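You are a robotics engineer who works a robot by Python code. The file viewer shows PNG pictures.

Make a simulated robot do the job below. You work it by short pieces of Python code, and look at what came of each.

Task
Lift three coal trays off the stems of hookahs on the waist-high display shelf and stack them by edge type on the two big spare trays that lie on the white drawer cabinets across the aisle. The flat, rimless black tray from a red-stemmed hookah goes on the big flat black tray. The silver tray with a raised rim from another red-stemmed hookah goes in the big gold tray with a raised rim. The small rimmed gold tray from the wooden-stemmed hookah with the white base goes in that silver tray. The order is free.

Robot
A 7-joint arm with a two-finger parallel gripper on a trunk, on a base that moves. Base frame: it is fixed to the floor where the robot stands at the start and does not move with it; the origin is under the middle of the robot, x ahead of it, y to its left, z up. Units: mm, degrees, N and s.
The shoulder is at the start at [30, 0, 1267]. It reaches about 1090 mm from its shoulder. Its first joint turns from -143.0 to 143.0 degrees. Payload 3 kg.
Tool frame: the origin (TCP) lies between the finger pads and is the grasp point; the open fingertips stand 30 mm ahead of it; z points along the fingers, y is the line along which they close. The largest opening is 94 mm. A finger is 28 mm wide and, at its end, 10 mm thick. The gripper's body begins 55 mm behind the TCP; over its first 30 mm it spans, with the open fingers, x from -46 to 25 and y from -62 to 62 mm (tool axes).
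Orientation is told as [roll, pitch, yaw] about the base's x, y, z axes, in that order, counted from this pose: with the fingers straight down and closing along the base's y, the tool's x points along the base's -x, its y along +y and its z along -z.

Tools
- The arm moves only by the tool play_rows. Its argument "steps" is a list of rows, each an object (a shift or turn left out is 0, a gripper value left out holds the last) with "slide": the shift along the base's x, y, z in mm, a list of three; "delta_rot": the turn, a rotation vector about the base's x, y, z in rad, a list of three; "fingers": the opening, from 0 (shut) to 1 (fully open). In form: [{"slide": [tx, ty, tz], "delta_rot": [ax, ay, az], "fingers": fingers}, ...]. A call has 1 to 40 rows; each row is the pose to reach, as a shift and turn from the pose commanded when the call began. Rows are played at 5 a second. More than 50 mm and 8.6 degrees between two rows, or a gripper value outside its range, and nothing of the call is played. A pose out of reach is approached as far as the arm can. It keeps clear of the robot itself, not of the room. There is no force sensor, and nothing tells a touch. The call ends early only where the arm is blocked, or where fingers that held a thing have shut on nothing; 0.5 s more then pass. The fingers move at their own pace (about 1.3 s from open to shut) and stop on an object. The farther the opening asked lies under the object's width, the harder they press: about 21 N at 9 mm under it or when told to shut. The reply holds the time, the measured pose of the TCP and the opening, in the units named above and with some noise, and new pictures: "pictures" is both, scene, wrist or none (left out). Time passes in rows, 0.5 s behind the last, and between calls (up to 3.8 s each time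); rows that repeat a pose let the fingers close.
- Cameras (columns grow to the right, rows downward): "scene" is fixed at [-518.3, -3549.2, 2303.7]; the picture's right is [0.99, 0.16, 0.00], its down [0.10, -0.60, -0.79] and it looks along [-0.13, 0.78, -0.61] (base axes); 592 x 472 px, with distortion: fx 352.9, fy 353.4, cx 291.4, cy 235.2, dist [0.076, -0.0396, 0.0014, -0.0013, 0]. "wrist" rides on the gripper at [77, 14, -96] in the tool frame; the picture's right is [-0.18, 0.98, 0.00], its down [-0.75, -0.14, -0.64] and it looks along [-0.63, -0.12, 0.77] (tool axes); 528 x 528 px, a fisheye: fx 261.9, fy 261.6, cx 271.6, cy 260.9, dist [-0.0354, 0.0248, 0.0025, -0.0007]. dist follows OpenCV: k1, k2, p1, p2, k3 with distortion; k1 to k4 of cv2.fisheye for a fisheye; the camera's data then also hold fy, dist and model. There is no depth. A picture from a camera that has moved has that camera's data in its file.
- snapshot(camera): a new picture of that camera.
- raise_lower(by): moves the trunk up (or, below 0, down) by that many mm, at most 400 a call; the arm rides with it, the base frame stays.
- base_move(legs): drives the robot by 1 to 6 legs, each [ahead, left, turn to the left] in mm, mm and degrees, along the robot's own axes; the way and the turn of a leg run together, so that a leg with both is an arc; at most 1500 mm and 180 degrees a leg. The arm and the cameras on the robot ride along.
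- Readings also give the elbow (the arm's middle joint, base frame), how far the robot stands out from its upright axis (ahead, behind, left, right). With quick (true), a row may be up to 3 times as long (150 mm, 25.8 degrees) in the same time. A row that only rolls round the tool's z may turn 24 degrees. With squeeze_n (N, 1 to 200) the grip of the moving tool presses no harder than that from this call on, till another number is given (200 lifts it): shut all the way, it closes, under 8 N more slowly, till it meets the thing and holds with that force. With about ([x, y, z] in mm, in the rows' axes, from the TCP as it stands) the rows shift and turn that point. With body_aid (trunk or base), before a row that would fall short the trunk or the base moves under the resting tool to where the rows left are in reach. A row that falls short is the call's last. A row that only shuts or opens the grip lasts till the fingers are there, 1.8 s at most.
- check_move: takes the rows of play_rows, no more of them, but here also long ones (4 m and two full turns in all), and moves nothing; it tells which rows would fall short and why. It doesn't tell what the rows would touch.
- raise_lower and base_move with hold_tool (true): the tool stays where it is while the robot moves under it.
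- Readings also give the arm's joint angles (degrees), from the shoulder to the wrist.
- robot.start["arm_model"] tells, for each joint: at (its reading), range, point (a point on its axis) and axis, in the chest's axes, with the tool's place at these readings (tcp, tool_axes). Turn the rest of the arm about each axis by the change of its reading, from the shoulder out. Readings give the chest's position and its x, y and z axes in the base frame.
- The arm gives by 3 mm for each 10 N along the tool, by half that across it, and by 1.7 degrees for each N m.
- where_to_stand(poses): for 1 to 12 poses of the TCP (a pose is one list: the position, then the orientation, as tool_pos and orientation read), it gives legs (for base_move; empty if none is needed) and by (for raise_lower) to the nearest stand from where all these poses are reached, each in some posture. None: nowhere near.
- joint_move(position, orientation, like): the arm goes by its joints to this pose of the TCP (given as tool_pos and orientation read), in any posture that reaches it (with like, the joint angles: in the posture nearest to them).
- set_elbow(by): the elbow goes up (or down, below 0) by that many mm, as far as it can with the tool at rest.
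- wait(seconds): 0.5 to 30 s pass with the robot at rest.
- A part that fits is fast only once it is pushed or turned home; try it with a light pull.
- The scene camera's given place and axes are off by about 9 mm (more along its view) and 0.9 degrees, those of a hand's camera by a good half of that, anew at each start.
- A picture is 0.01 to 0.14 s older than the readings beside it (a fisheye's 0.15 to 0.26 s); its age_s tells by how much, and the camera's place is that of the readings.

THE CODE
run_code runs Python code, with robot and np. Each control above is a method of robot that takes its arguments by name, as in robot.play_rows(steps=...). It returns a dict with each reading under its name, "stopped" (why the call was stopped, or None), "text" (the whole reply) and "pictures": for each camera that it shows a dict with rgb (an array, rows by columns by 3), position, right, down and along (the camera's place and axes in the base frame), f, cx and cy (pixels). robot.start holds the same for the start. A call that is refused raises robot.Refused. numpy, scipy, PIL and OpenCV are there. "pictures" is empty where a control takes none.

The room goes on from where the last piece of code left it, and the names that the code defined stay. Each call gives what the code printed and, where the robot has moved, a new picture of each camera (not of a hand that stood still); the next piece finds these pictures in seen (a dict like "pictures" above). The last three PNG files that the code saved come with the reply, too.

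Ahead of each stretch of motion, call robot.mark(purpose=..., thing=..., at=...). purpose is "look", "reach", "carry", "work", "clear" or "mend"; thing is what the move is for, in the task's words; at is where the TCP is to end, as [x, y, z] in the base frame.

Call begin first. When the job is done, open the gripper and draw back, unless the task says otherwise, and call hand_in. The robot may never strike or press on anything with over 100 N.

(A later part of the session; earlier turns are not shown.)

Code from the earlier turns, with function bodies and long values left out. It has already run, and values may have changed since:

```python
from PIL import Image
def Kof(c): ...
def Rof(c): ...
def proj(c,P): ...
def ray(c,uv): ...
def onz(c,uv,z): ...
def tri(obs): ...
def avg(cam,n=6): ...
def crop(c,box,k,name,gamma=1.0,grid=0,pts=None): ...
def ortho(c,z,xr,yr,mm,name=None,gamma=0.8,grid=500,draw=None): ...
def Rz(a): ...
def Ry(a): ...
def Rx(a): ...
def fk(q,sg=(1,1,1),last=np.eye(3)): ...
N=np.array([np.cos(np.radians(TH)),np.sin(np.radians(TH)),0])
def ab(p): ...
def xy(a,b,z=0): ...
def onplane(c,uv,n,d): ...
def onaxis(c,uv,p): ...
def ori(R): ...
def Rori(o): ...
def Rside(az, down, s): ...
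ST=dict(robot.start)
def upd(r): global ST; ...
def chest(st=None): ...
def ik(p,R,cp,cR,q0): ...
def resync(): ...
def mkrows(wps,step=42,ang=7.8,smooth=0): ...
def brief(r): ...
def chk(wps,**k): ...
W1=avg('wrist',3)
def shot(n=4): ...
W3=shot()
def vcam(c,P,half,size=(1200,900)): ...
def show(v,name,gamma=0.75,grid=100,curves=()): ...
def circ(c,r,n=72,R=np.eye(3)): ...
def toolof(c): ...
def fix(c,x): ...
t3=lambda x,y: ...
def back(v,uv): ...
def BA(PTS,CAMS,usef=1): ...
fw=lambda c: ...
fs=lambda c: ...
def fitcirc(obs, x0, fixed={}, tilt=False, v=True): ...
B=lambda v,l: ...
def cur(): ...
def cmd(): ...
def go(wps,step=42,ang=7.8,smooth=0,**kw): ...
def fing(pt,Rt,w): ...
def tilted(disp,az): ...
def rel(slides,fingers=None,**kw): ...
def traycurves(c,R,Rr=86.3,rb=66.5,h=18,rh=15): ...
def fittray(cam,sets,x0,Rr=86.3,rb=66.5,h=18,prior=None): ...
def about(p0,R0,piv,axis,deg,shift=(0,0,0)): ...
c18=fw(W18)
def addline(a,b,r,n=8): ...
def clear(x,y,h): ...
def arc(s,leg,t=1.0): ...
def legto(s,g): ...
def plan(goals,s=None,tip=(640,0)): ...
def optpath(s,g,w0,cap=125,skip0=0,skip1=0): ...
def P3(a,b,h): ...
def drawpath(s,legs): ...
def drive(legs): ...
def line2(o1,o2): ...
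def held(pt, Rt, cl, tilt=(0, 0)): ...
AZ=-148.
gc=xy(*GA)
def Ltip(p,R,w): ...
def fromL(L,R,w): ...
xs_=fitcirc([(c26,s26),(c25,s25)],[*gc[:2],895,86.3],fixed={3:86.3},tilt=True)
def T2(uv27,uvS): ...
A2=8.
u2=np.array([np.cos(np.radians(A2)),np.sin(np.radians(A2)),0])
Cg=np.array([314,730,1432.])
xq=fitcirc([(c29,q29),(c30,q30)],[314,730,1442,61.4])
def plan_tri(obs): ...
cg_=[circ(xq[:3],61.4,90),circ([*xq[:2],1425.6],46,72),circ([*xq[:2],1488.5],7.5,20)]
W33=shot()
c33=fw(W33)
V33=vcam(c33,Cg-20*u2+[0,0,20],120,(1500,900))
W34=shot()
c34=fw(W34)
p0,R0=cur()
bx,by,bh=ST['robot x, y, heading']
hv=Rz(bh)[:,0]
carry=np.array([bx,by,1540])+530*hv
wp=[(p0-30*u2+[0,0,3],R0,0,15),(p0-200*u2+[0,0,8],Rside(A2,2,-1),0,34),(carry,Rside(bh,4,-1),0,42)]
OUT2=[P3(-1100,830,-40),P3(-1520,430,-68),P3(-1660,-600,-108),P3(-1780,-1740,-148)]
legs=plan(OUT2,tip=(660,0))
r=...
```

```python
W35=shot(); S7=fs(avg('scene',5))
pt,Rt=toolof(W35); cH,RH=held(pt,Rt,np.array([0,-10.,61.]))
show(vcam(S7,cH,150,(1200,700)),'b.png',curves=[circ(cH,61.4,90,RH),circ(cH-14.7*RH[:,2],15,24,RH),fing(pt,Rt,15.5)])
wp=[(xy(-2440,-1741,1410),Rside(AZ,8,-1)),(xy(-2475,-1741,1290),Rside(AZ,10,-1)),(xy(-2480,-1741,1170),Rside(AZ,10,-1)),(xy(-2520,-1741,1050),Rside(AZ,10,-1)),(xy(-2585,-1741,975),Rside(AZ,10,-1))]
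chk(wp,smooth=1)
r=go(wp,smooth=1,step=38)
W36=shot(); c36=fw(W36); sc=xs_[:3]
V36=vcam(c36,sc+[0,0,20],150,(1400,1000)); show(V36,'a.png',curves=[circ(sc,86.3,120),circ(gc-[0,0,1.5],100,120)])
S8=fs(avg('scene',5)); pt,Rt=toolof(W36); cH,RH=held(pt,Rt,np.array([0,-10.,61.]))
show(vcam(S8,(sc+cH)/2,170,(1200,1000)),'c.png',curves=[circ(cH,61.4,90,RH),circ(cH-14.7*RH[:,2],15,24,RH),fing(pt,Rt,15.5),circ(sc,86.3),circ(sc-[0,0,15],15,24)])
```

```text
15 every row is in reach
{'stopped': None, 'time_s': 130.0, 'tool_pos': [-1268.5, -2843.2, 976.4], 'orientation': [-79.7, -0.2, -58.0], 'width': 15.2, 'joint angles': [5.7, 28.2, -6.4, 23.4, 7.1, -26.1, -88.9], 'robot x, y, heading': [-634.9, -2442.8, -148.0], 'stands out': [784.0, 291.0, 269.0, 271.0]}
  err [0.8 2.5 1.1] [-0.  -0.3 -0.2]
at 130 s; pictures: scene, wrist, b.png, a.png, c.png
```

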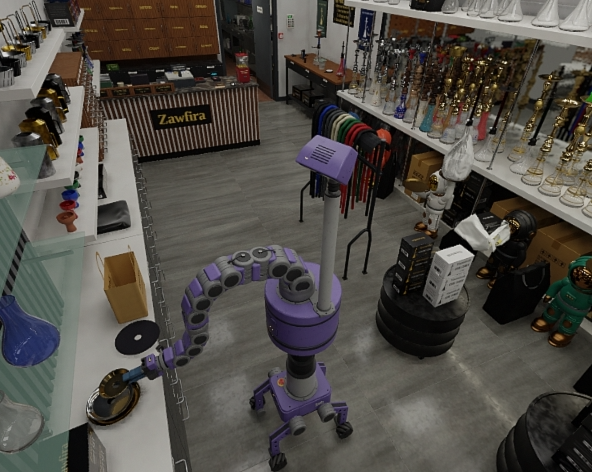

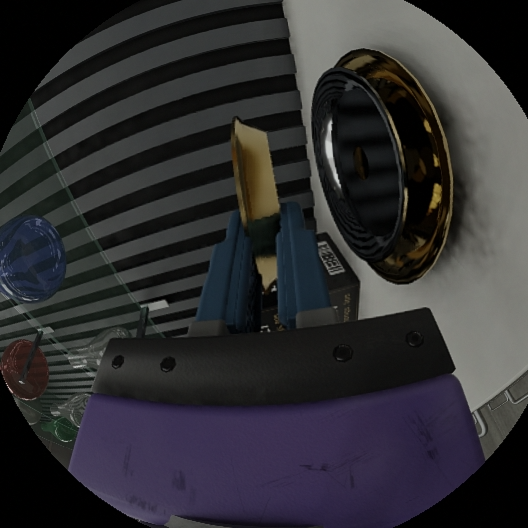

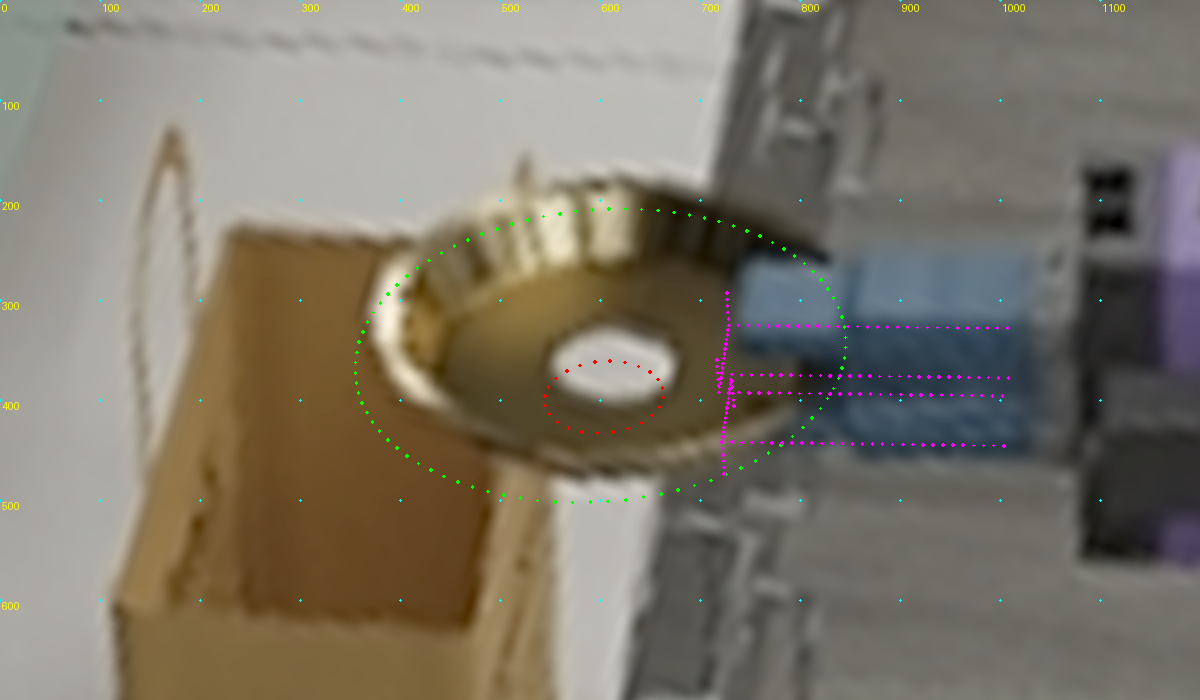

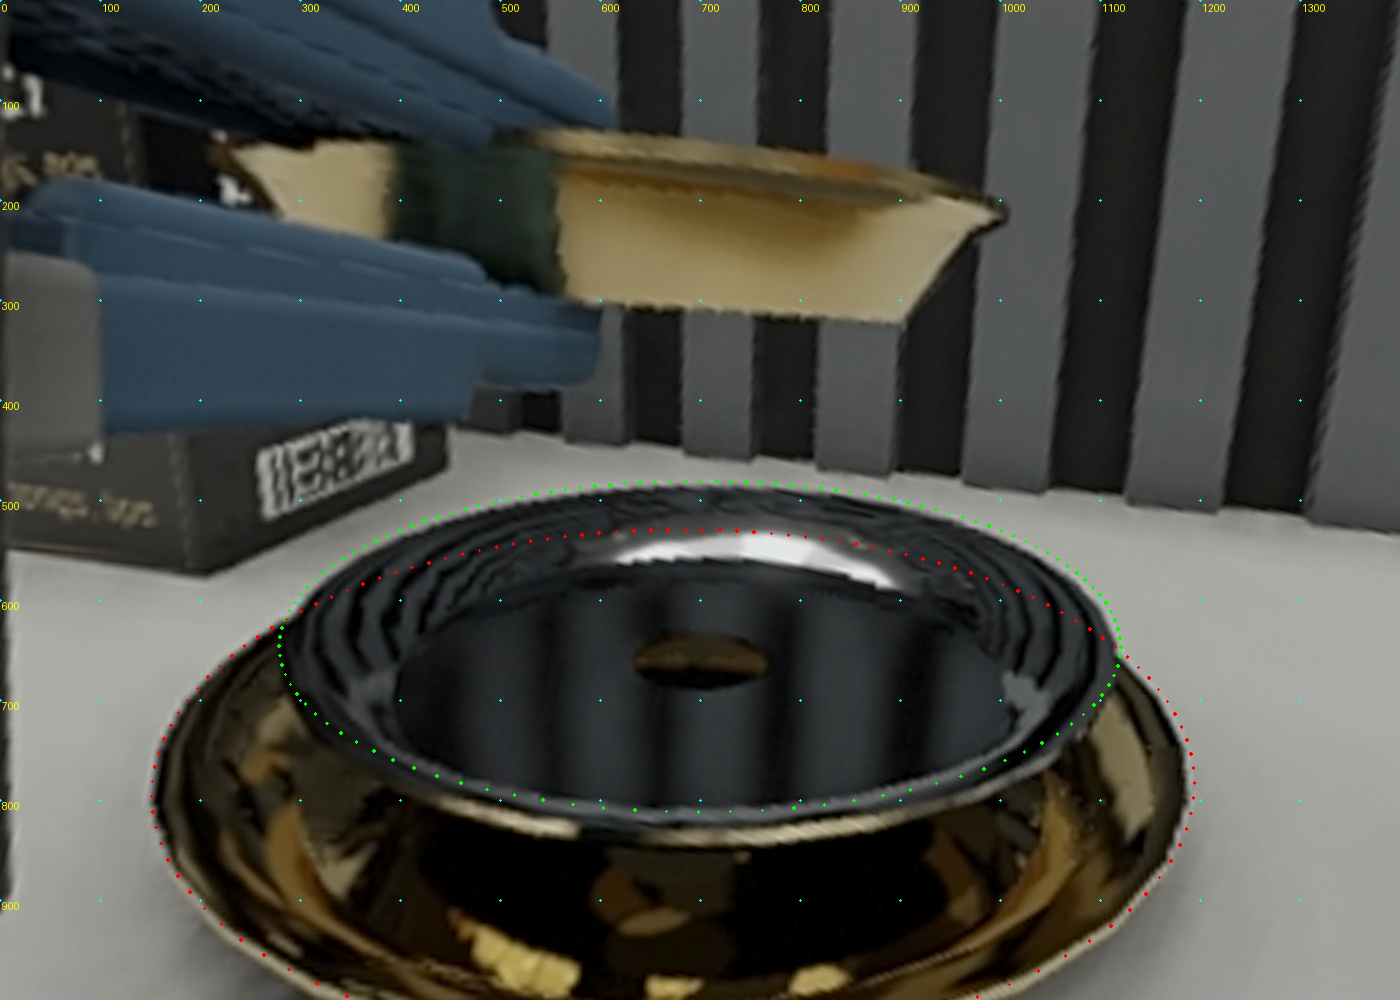

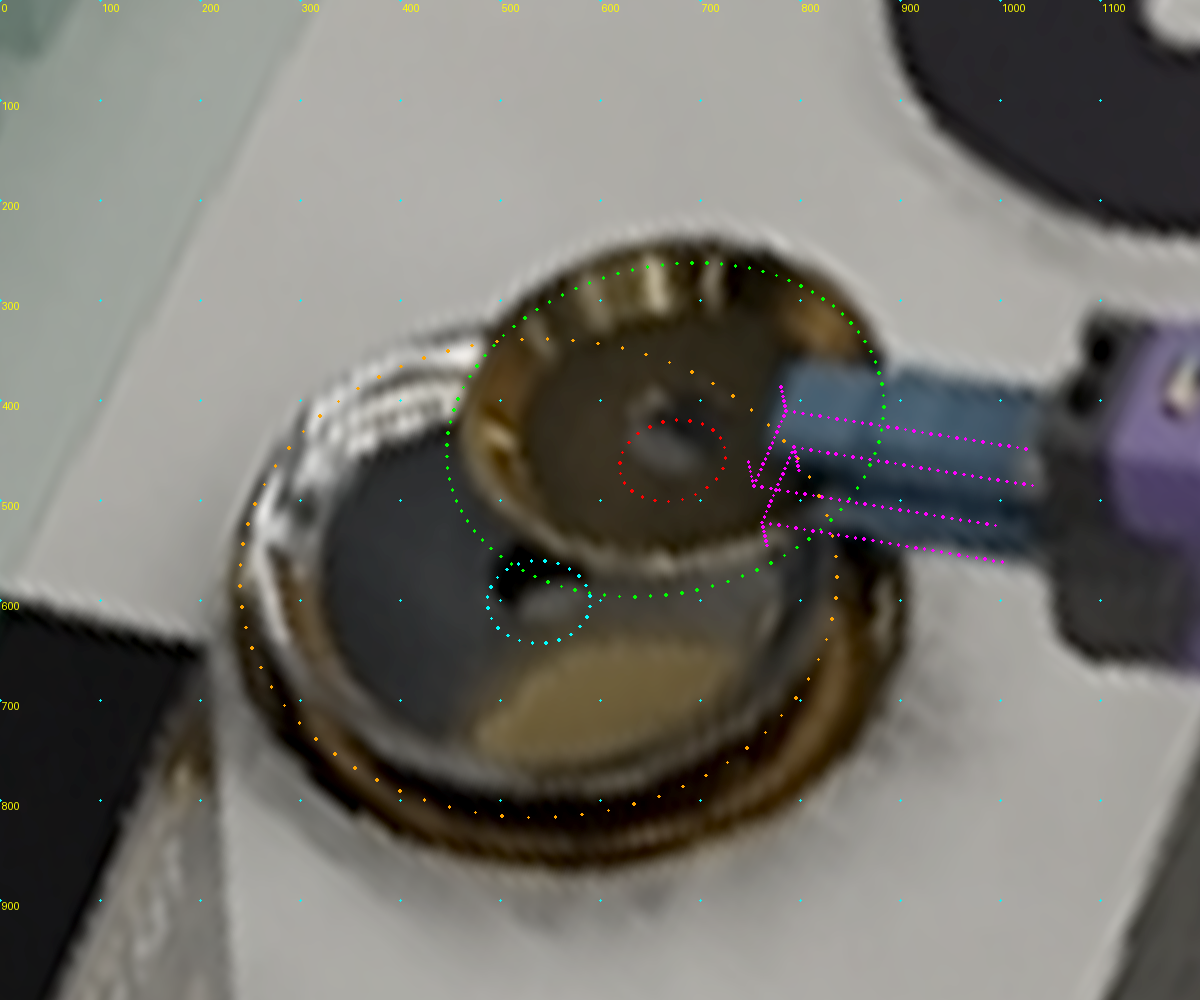

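```python
tp=xy(-2616,-1742,927); R=Rside(AZ,16,-1)
robot.mark(purpose='carry',thing='small rimmed gold tray',at=[float(x) for x in tp])
r=go([(tp+[0,0,14]+3*N,R,None,16),(tp,R,None,6)])
W37=shot(); c37=fw(W37); pt,Rt=toolof(W37); print(ab(pt),ab(ST['tool_pos']))
V37=vcam(c37,sc+[0,0,10]+15*N,135,(1500,850)); show(V37,'a.png',curves=[circ(sc-[0,0,2],85.5,120),circ(gc-[0,0,1.5],100,120)])
S5=fs(avg('scene',4)); show(vcam(S5,gc,170,(1100,900)),'b.png')
```

```text
{'stopped': None, 'time_s': 131.5, 'tool_pos': [-1298.9, -2865.0, 926.5], 'orientation': [-74.3, 0.1, -57.7], 'width': 15.2, 'joint angles': [6.4, 31.0, -5.7, 18.7, 5.5, -20.9, -92.0], 'robot x, y, heading': [-634.8, -2442.8, -148.0], 'stands out': [821.0, 291.0, 269.0, 271.0]}
  err [-1.  -2.9 -0.8] [0.1 0.4 0.2]
[-2618.3 -1743.9   926.2] [-2619.7 -1741.3   926.5]
at 132 s; pictures: scene, wrist, a.png, b.png
```

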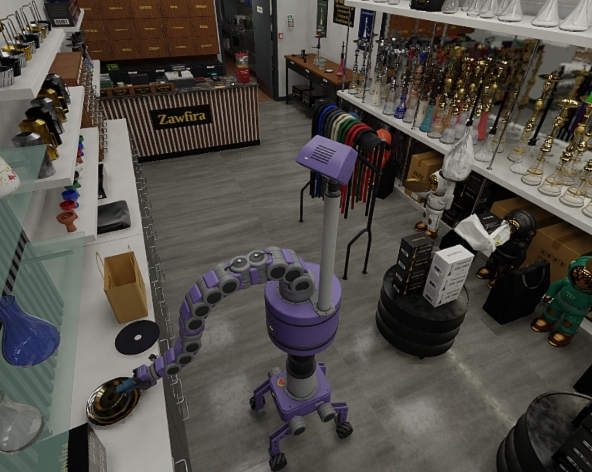

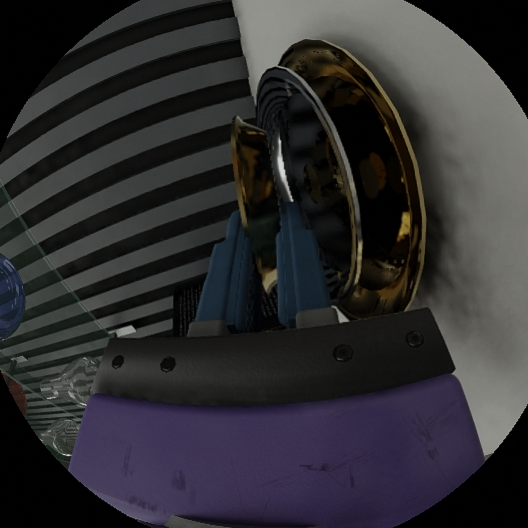

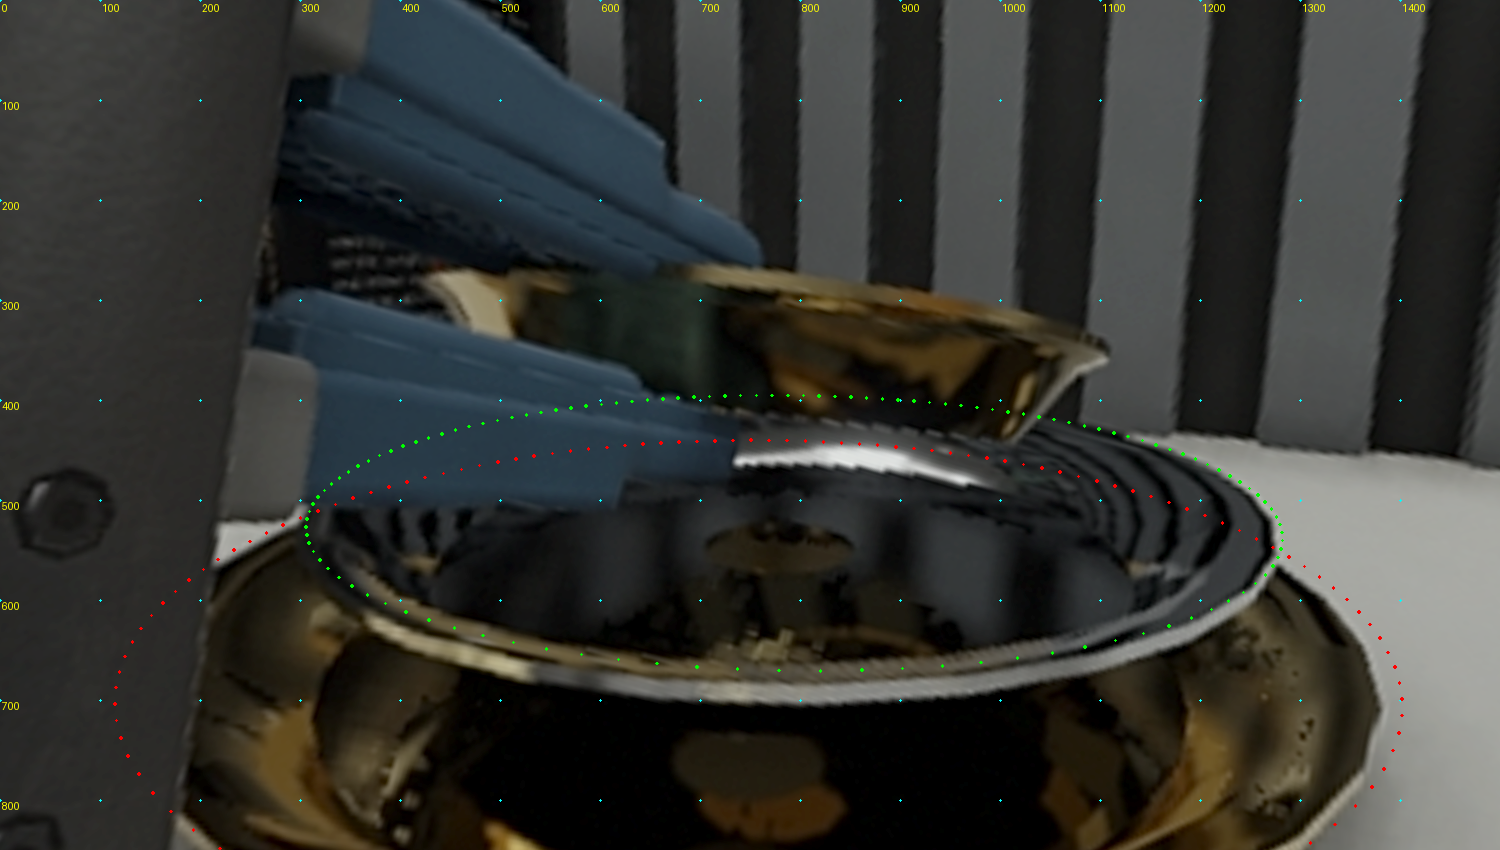

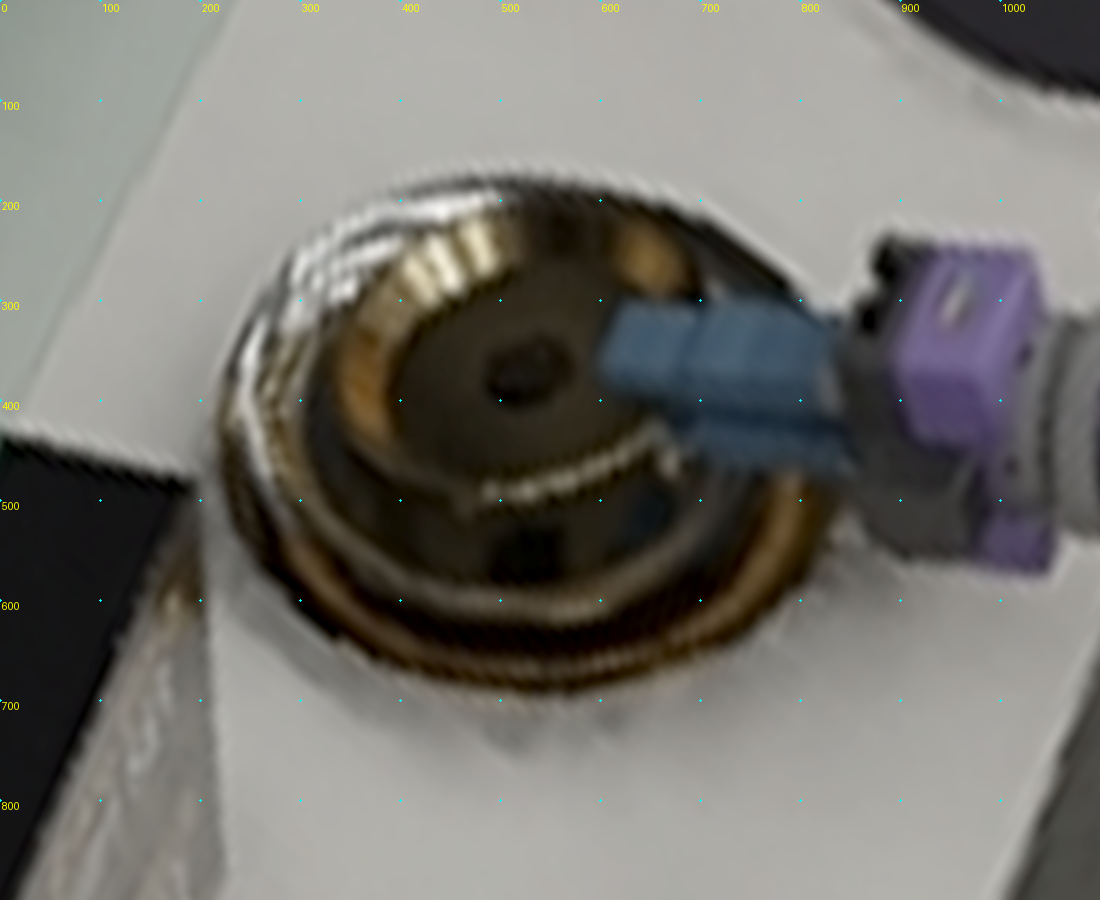

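```python
sl=[float(x) for x in (2*N+[0,0,-2.5])]
r=upd(robot.play_rows(steps=[{'slide':sl},{'slide':sl,'fingers':0.27}])); brief(r)
p0,R0=cur(); p0=(p0+np.array(r['tool_pos']))/2; L0=Ltip(p0,R0,25.4); print(ab(L0))
L1=L0+6*N; L1[2]=min(L0[2],900.0)
wp=[]
for t in np.linspace(0,1,5)[1:]:
    th=16+24*t; w=25.4+(54-25.4)*t; R=Rside(AZ,th,-1); wp.append((fromL(L0+(L1-L0)*t,R,w),R,w/94))
wp.append((wp[-1][0]+20*N+[0,0,1],R,54/94,6))
robot.mark(purpose='clear',thing='small rimmed gold tray',at=[float(x) for x in wp[-1][0]])
r=go(wp)
robot.snapshot(camera='wrist');robot.snapshot(camera='wrist')
W38=shot(); c38=fw(W38); pt,Rt=toolof(W38); print(ab(Ltip(pt,Rt,54)))
V38=vcam(c38,sc+[0,0,5]+15*N,150,(1500,1000)); show(V38,'a.png',curves=[circ(sc-[0,0,2],85.5,120)])
S5=fs(avg('scene',4)); show(vcam(S5,gc,170,(1100,900)),'b.png')
```

```text
{'stopped': None, 'time_s': 132.2, 'tool_pos': [-1296.0, -2862.9, 923.6], 'orientation': [-74.2, 0.1, -57.8], 'width': 25.5, 'joint angles': [6.4, 31.1, -5.7, 18.8, 5.6, -21.0, -92.0], 'robot x, y, heading': [-634.9, -2442.8, -148.0], 'stands out': [820.0, 291.0, 269.0, 271.0]}
[-2641.4 -1741.8   902.5]
{'stopped': None, 'time_s': 135.0, 'tool_pos': [-1290.9, -2862.2, 942.6], 'orientation': [-49.9, -0.2, -57.9], 'width': 53.9, 'joint angles': [5.3, 26.9, -5.4, 18.6, 6.3, -8.4, -90.7], 'robot x, y, heading': [-634.8, -2442.8, -148.0], 'stands out': [826.0, 291.0, 269.0, 271.0]}
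  err [ 0.7 -2.3  2.4] [-0.1 -0.2  0.1]
[-2615.9 -1744.3   903.4]
at 135 s; pictures: scene, wrist, a.png, b.png
```

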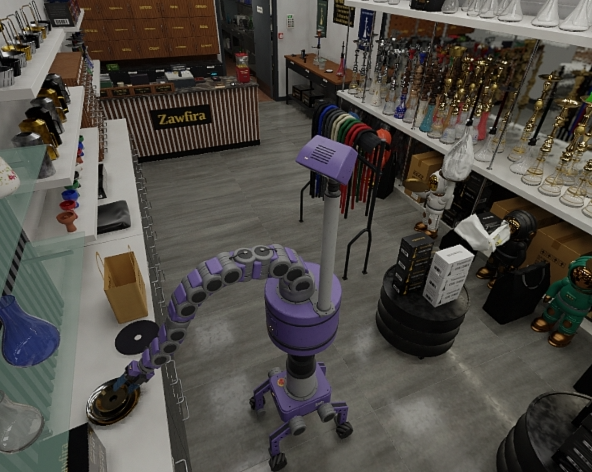

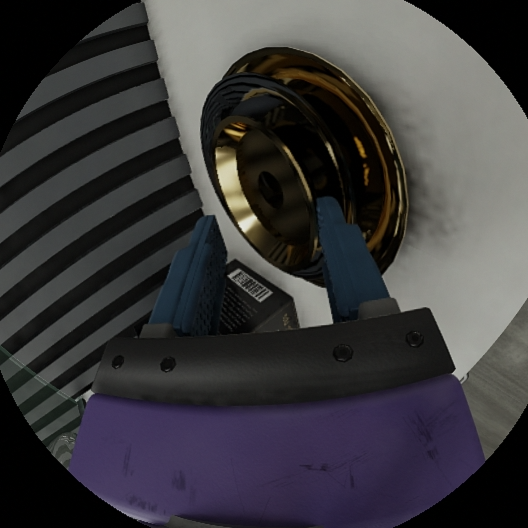

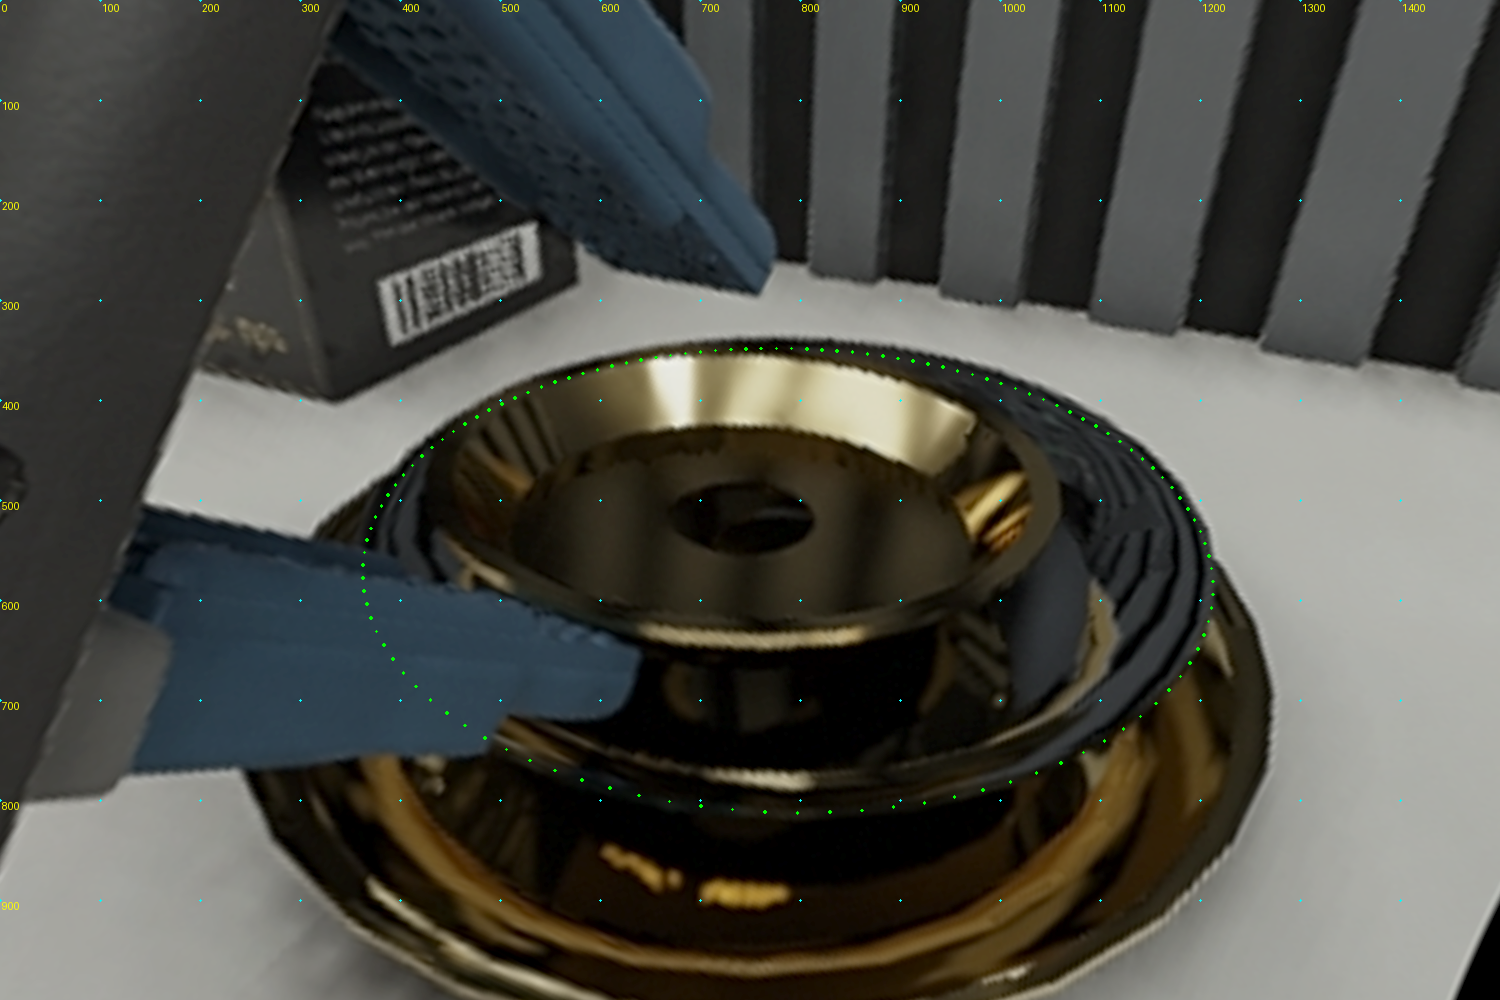

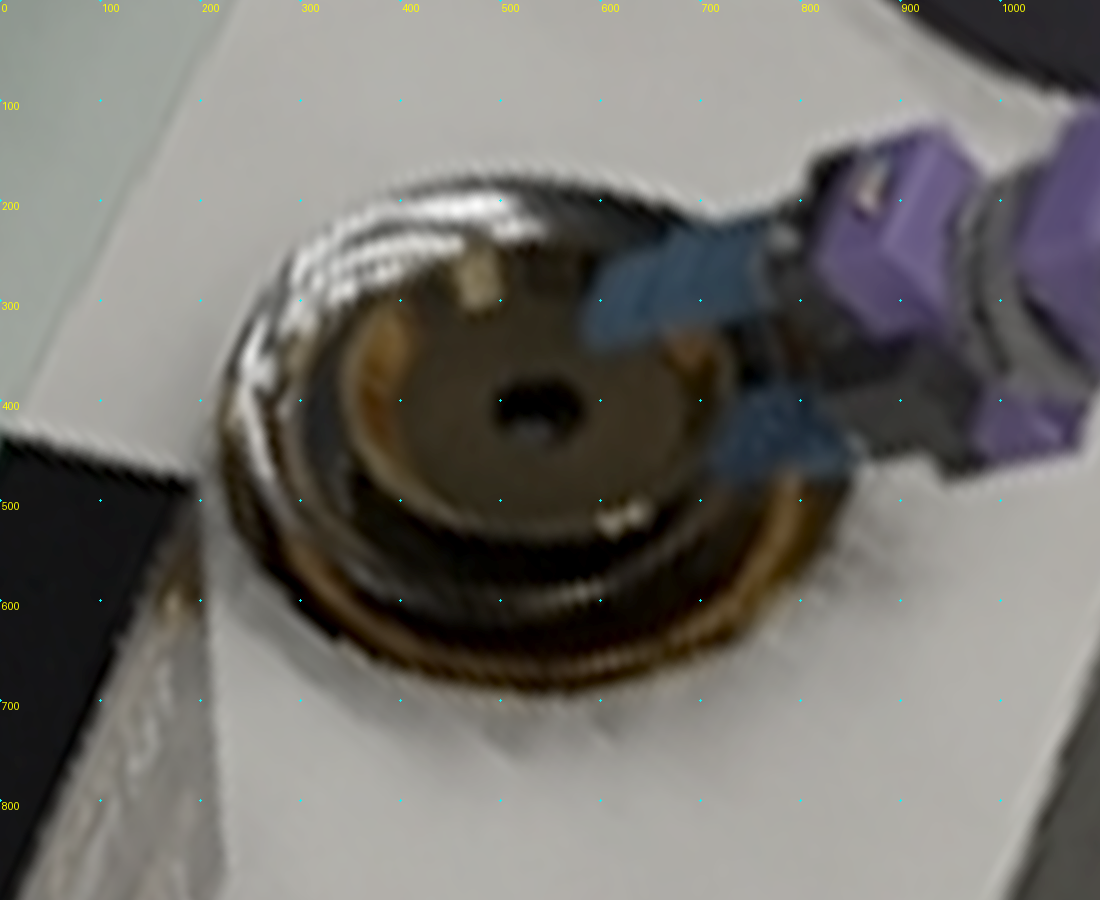

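```python
p0,R0=cur()
robot.mark(purpose='clear',thing='small rimmed gold tray',at=[float(x) for x in xy(-2500,-1742,1030)])
r=go([(p0+18*N+[0,0,0],R0,None,9),(p0+50*N+[0,0,26],R0,None,22),(xy(-2500,-1742,1030),Rside(AZ,32,-1),None,36)])
W39=shot(); c39=fw(W39)
V39=vcam(c39,gc+[0,0,15],140,(1400,900)); show(V39,'a.png',curves=[circ(gc-[0,0,1.5],100,120),circ(sc-[0,0,2],85.5,120)])
S9=fs(avg('scene',6)); VS9=vcam(S9,gc,150,(1100,900)); show(VS9,'b.png')
```

```text
{'stopped': None, 'time_s': 137.5, 'tool_pos': [-1198.4, -2802.1, 1030.0], 'orientation': [-58.0, 0.1, -58.2], 'width': 53.9, 'joint angles': [1.8, 19.9, -6.7, 30.0, 5.7, -19.2, -82.1], 'robot x, y, heading': [-634.8, -2442.7, -148.0], 'stands out': [713.0, 291.0, 269.0, 271.0]}
  err [ 1.1 -0.4 -0.2] [ 0.1 -0.  -0.1]
at 138 s; pictures: scene, wrist, a.png, b.png
```

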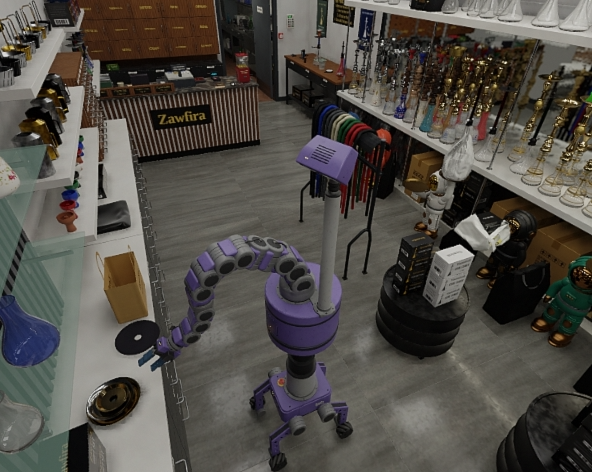

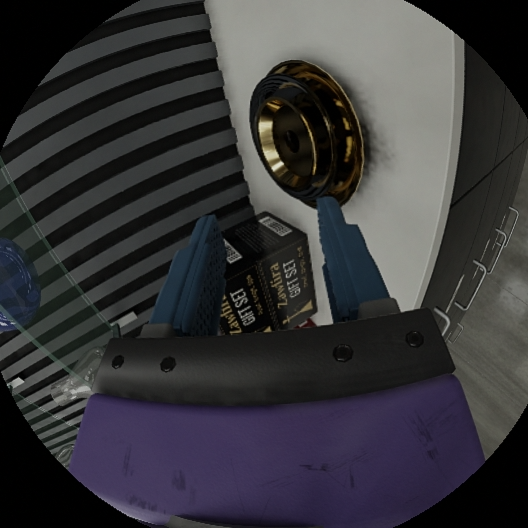

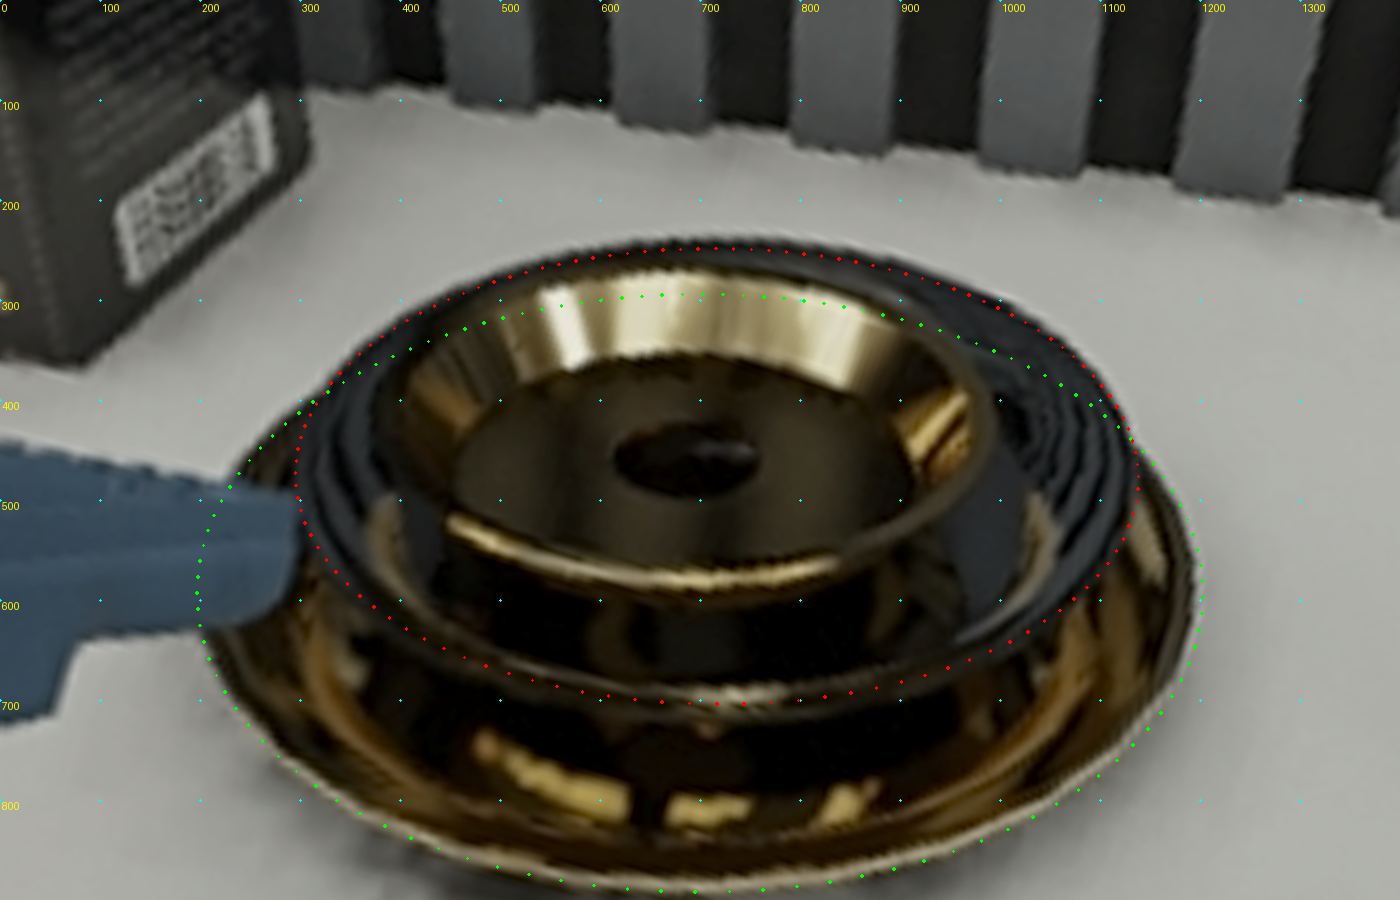

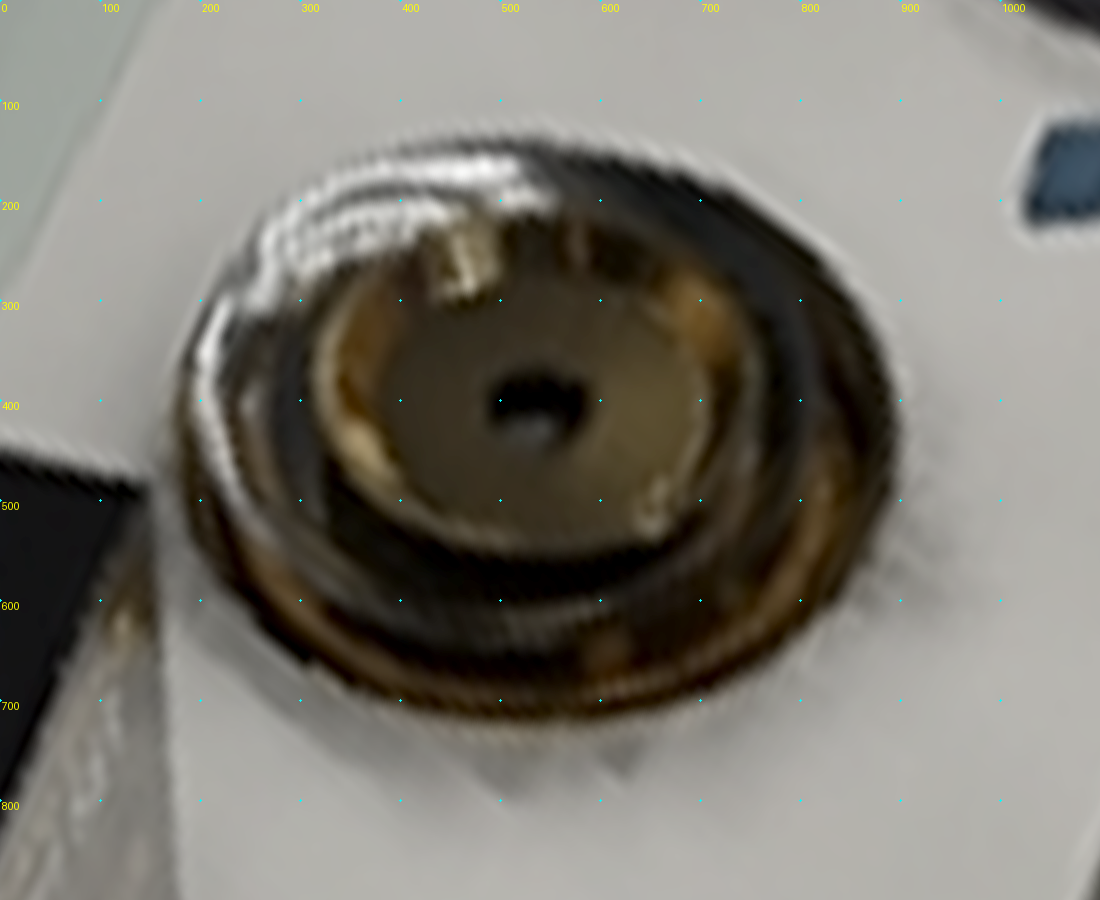

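```python
robot.mark(purpose='reach',thing='flat, rimless black tray',at=[720,-104,1432])
wp=[(xy(-2470,-1740,1170),Rside(AZ,26,-1),0.32),(xy(-2425,-1738,1350),Rside(AZ,20,-1)),(xy(-2345,-1735,1535),Rside(AZ,14,-1))]
chk(wp,smooth=1,step=46); r=go(wp,smooth=1,step=46)
BACK=[P3(-1660,-600,-105),P3(-1520,450,-70),P3(-1100,780,-60),P3(-285,735,-56),P3(-145,115,-38),(-85,12,-20)]
plan(BACK,tip=(545,0))
r=drive(plan(BACK[:2],tip=(545,0)))
r=drive(plan(BACK[2:4],tip=(545,0)))
legs=plan(BACK[4:],tip=(545,0))
```

```text
12 every row is in reach
{'stopped': None, 'time_s': 141.1, 'tool_pos': [-1072.7, -2713.5, 1536.8], 'orientation': [-76.2, -0.2, -57.9], 'width': 29.3, 'joint angles': [0.4, -5.9, -1.4, 34.3, -7.3, -5.3, -80.5], 'robot x, y, heading': [-634.8, -2442.8, -148.0], 'stands out': [551.0, 292.0, 269.0, 271.0]}
  err [-1.8 -1.   0.8] [-0.2  0.1  0.1]
[ -590.9 -1017.     43. ] -> (-1090, -1388, -105) clear 296 [  150. -1570.] at [ -754.4 -1890.9  -127.2] tip a -2378..-2058
[-997.6 -400.7   35. ] -> (-1527, -424, -70) clear 225 [-917.1 -272. ] at [-1310.3  -723.9   -82.1] tip a -2058..-1633
[-379.9  377.1   10. ] -> (-1346, 79, -60) clear 126 [-917.1 -272. ] at [-1392.7   -80.4   -63.1] tip a -1633..-1119
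[ 45.6 814.8   4. ] -> (-631, 472, -56) clear 148 [-724.4 -252.2] at [-825.5  358.6  -57.1] tip a -1119..-266
[637.3  19.4  18. ] -> (-184, 21, -38) clear 77 [-606.6  -89.6] at [-536.4  350.6  -51.7] tip a -266..41
[91.3 40.3 18. ] -> (-85, 12, -20) clear 87 [-606.6  -89.6] at [-157.    15.4  -33. ] tip a 41..270
[ -590.9 -1017.     43. ] -> (-1090, -1388, -105) clear 296 [  150. -1570.] at [ -754.4 -1890.9  -127.2] tip a -2378..-2058
[-997.6 -400.7   35. ] -> (-1527, -424, -70) clear 225 [-917.1 -272. ] at [-1310.3  -723.9   -82.1] tip a -2058..-1633
{'stopped': None, 'time_s': 152.4, 'tool_pos': [-1325.3, -877.2, 1535.9], 'orientation': [-76.3, -0.1, 17.2], 'width': 29.3, 'joint angles': [0.4, -5.9, -1.4, 34.3, -7.3, -5.3, -80.5], 'robot x, y, heading': [-1479.6, -387.5, -73.2], 'stands out': [551.0, 296.0, 268.0, 268.0]}
[-375.9  308.6   13.2] -> (-1346, 79, -60) clear 114 [-917.1 -272. ] at [-1379.9   -85.2   -64.6] tip a -1603..-1119
[ 45.6 814.8   4. ] -> (-631, 472, -56) clear 148 [-724.4 -252.2] at [-825.5  358.6  -57.1] tip a -1119..-266
{'stopped': None, 'time_s': 159.1, 'tool_pos': [-344.9, 55.1, 1536.0], 'orientation': [-76.3, -0.1, 34.8], 'width': 29.3, 'joint angles': [1.4, -5.9, -0.7, 34.3, -8.1, -5.3, -81.0], 'robot x, y, heading': [-642.6, 476.7, -55.1], 'stands out': [552.0, 292.0, 270.0, 256.0]}
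[648.6  19.6  17.1] -> (-184, 21, -38) clear 78 [-606.6  -89.6] at [-544.7  354.5  -51. ] tip a -265..41
[91.3 40.3 18. ] -> (-85, 12, -20) clear 87 [-606.6  -89.6] at [-157.    15.4  -33. ] tip a 41..270
at 159 s; pictures: scene, wrist
```

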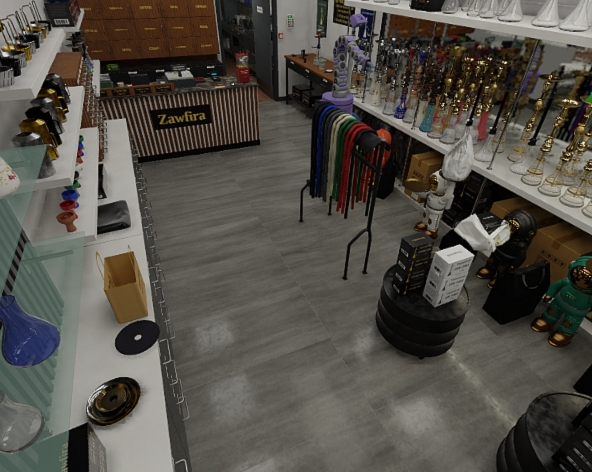

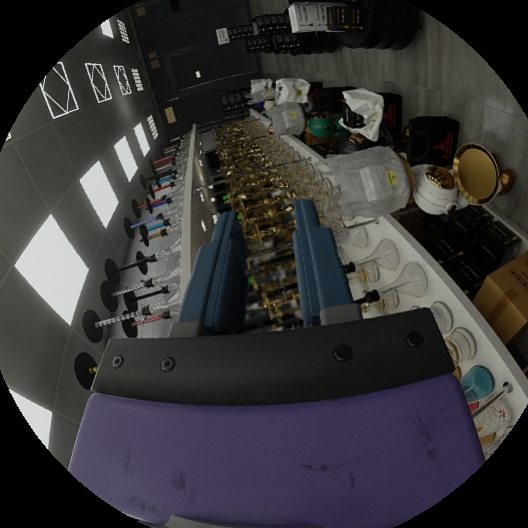

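```python
r=drive(plan([P3(-135,115,-39),(-75,10,-19)],tip=(545,0)))
W40=shot(); c40=fw(W40); Cb=np.array([809.3,-116,1432.])
Vb1=vcam(fw(W1),Cb,110,(1000,600)); Vb3=vcam(fw(W3),Cb,110,(1000,400)); Vb18=vcam(c18,Cb,110,(1000,500)); Vb40=vcam(c40,Cb,110,(1000,500))
cb_=[circ(Cb,85,90)]
im=Image.new('RGB',(2000,1100)); im.paste(show(Vb1,None,curves=cb_),(0,0)); im.paste(show(Vb3,None,curves=cb_),(0,600)); im.paste(show(Vb18,None,curves=cb_),(1000,0)); im.paste(show(Vb40,None,curves=cb_),(1000,500)); im.save('a.png')
```

```text
[650.6  35.3  16.1] -> (-175, 26, -39) clear 80 [-606.6  -89.6] at [-541.6  356.1  -51.2] tip a -265..43
[95.7 34.7 20. ] -> (-75, 10, -19) clear 97 [-606.6  -89.6] at [-148.1   18.1  -33.5] tip a 43..285
{'stopped': None, 'time_s': 164.3, 'tool_pos': [414.5, -171.2, 1535.5], 'orientation': [-76.1, -0.2, 70.6], 'width': 29.3, 'joint angles': [0.4, -5.9, -1.4, 34.3, -7.3, -5.3, -80.5], 'robot x, y, heading': [-73.7, 0.2, -19.7], 'stands out': [552.0, 295.0, 255.0, 266.0]}
at 164 s; pictures: scene, wrist, a.png
```

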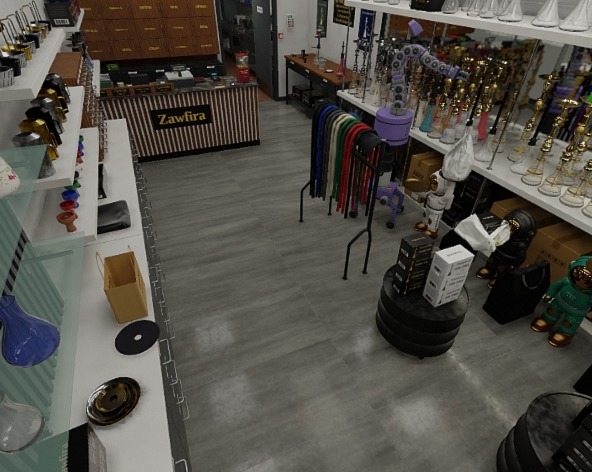

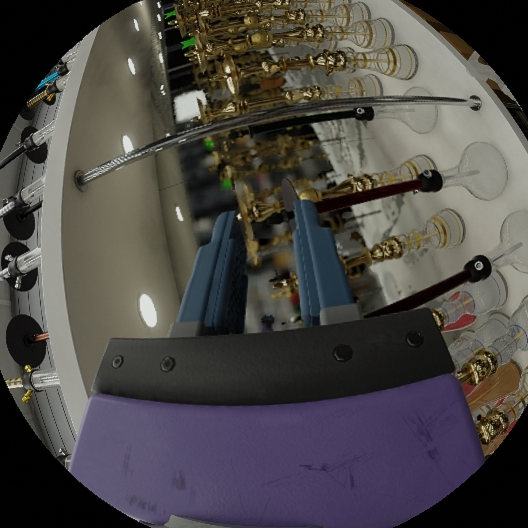

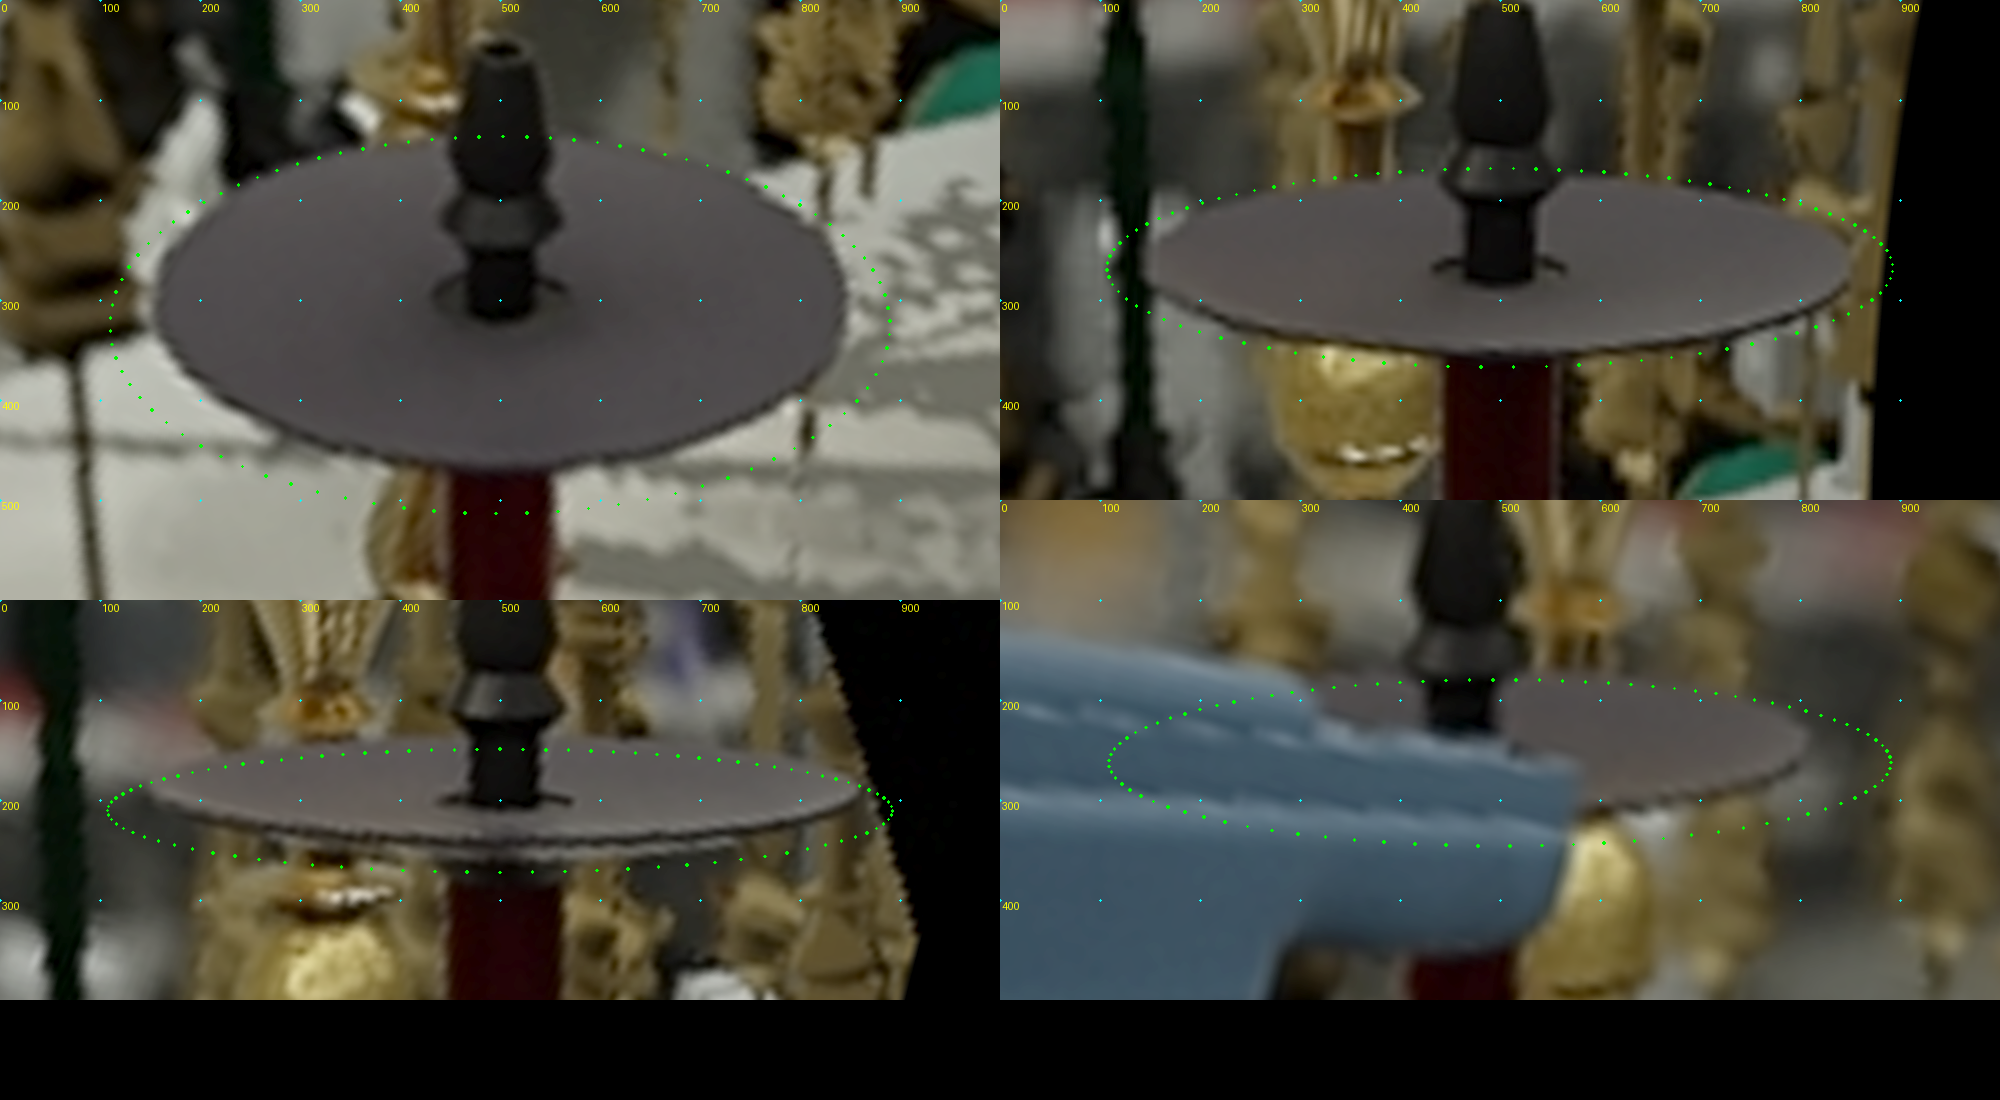

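```python
b1=B(Vb1,[(153,308),(848,308),(500,468),(300,438),(700,438),(300,170),(700,170),(190,378),(810,378),(400,143),(600,143)])
b3=B(Vb3,[(152,186),(860,188),(500,240),(300,230),(700,232),(300,143),(700,143),(400,136),(600,135)])
b18=B(Vb18,[(143,262),(858,263),(500,350),(300,334),(700,335),(300,184),(700,185),(400,172),(600,172)])
xb=fitcirc([(fw(W1),b1),(fw(W3),b3),(c18,b18)],[809,-116,1435,77])
A3=-8.; u3=Rz(A3)[:,0]; Cb=np.array([xb[0]-1,xb[1]+4,1434.5])
wp=[(Cb-230*u3+[0,0,30],Rside(-10,5,-1),0.3,36),(Cb-132*u3,Rside(A3,0.5,-1),0.3,26)]
chk(wp+[(Cb-84*u3,None),(Cb-84*u3+[0,0,85],None)])
r=go(wp)
W41=shot(); c41=fw(W41)
V41=vcam(c41,Cb,120,(1600,900)); show(V41,'a.png',gamma=0.6,curves=[circ(xb[:3],xb[3],120),circ([*xb[:2],1491.7],7.5,20),circ([*xb[:2],1429.5],23.5,40)])
```

```text
circle [ 809.1 -116.4 1435.7   76.4    0.     0. ] rms px 0.87
15 every row is in reach
{'stopped': None, 'time_s': 166.7, 'tool_pos': [677.5, -96.2, 1433.6], 'orientation': [-89.4, 0.0, 82.1], 'width': 29.3, 'joint angles': [-6.9, 9.3, -9.9, 27.2, 6.3, -15.4, -76.6], 'robot x, y, heading': [-73.6, 0.3, -19.7], 'stands out': [771.0, 293.0, 255.0, 266.0]}
  err [ 0.5 -1.9 -1.3] [0.  0.2 0.1]
at 167 s; pictures: scene, wrist, a.png
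```

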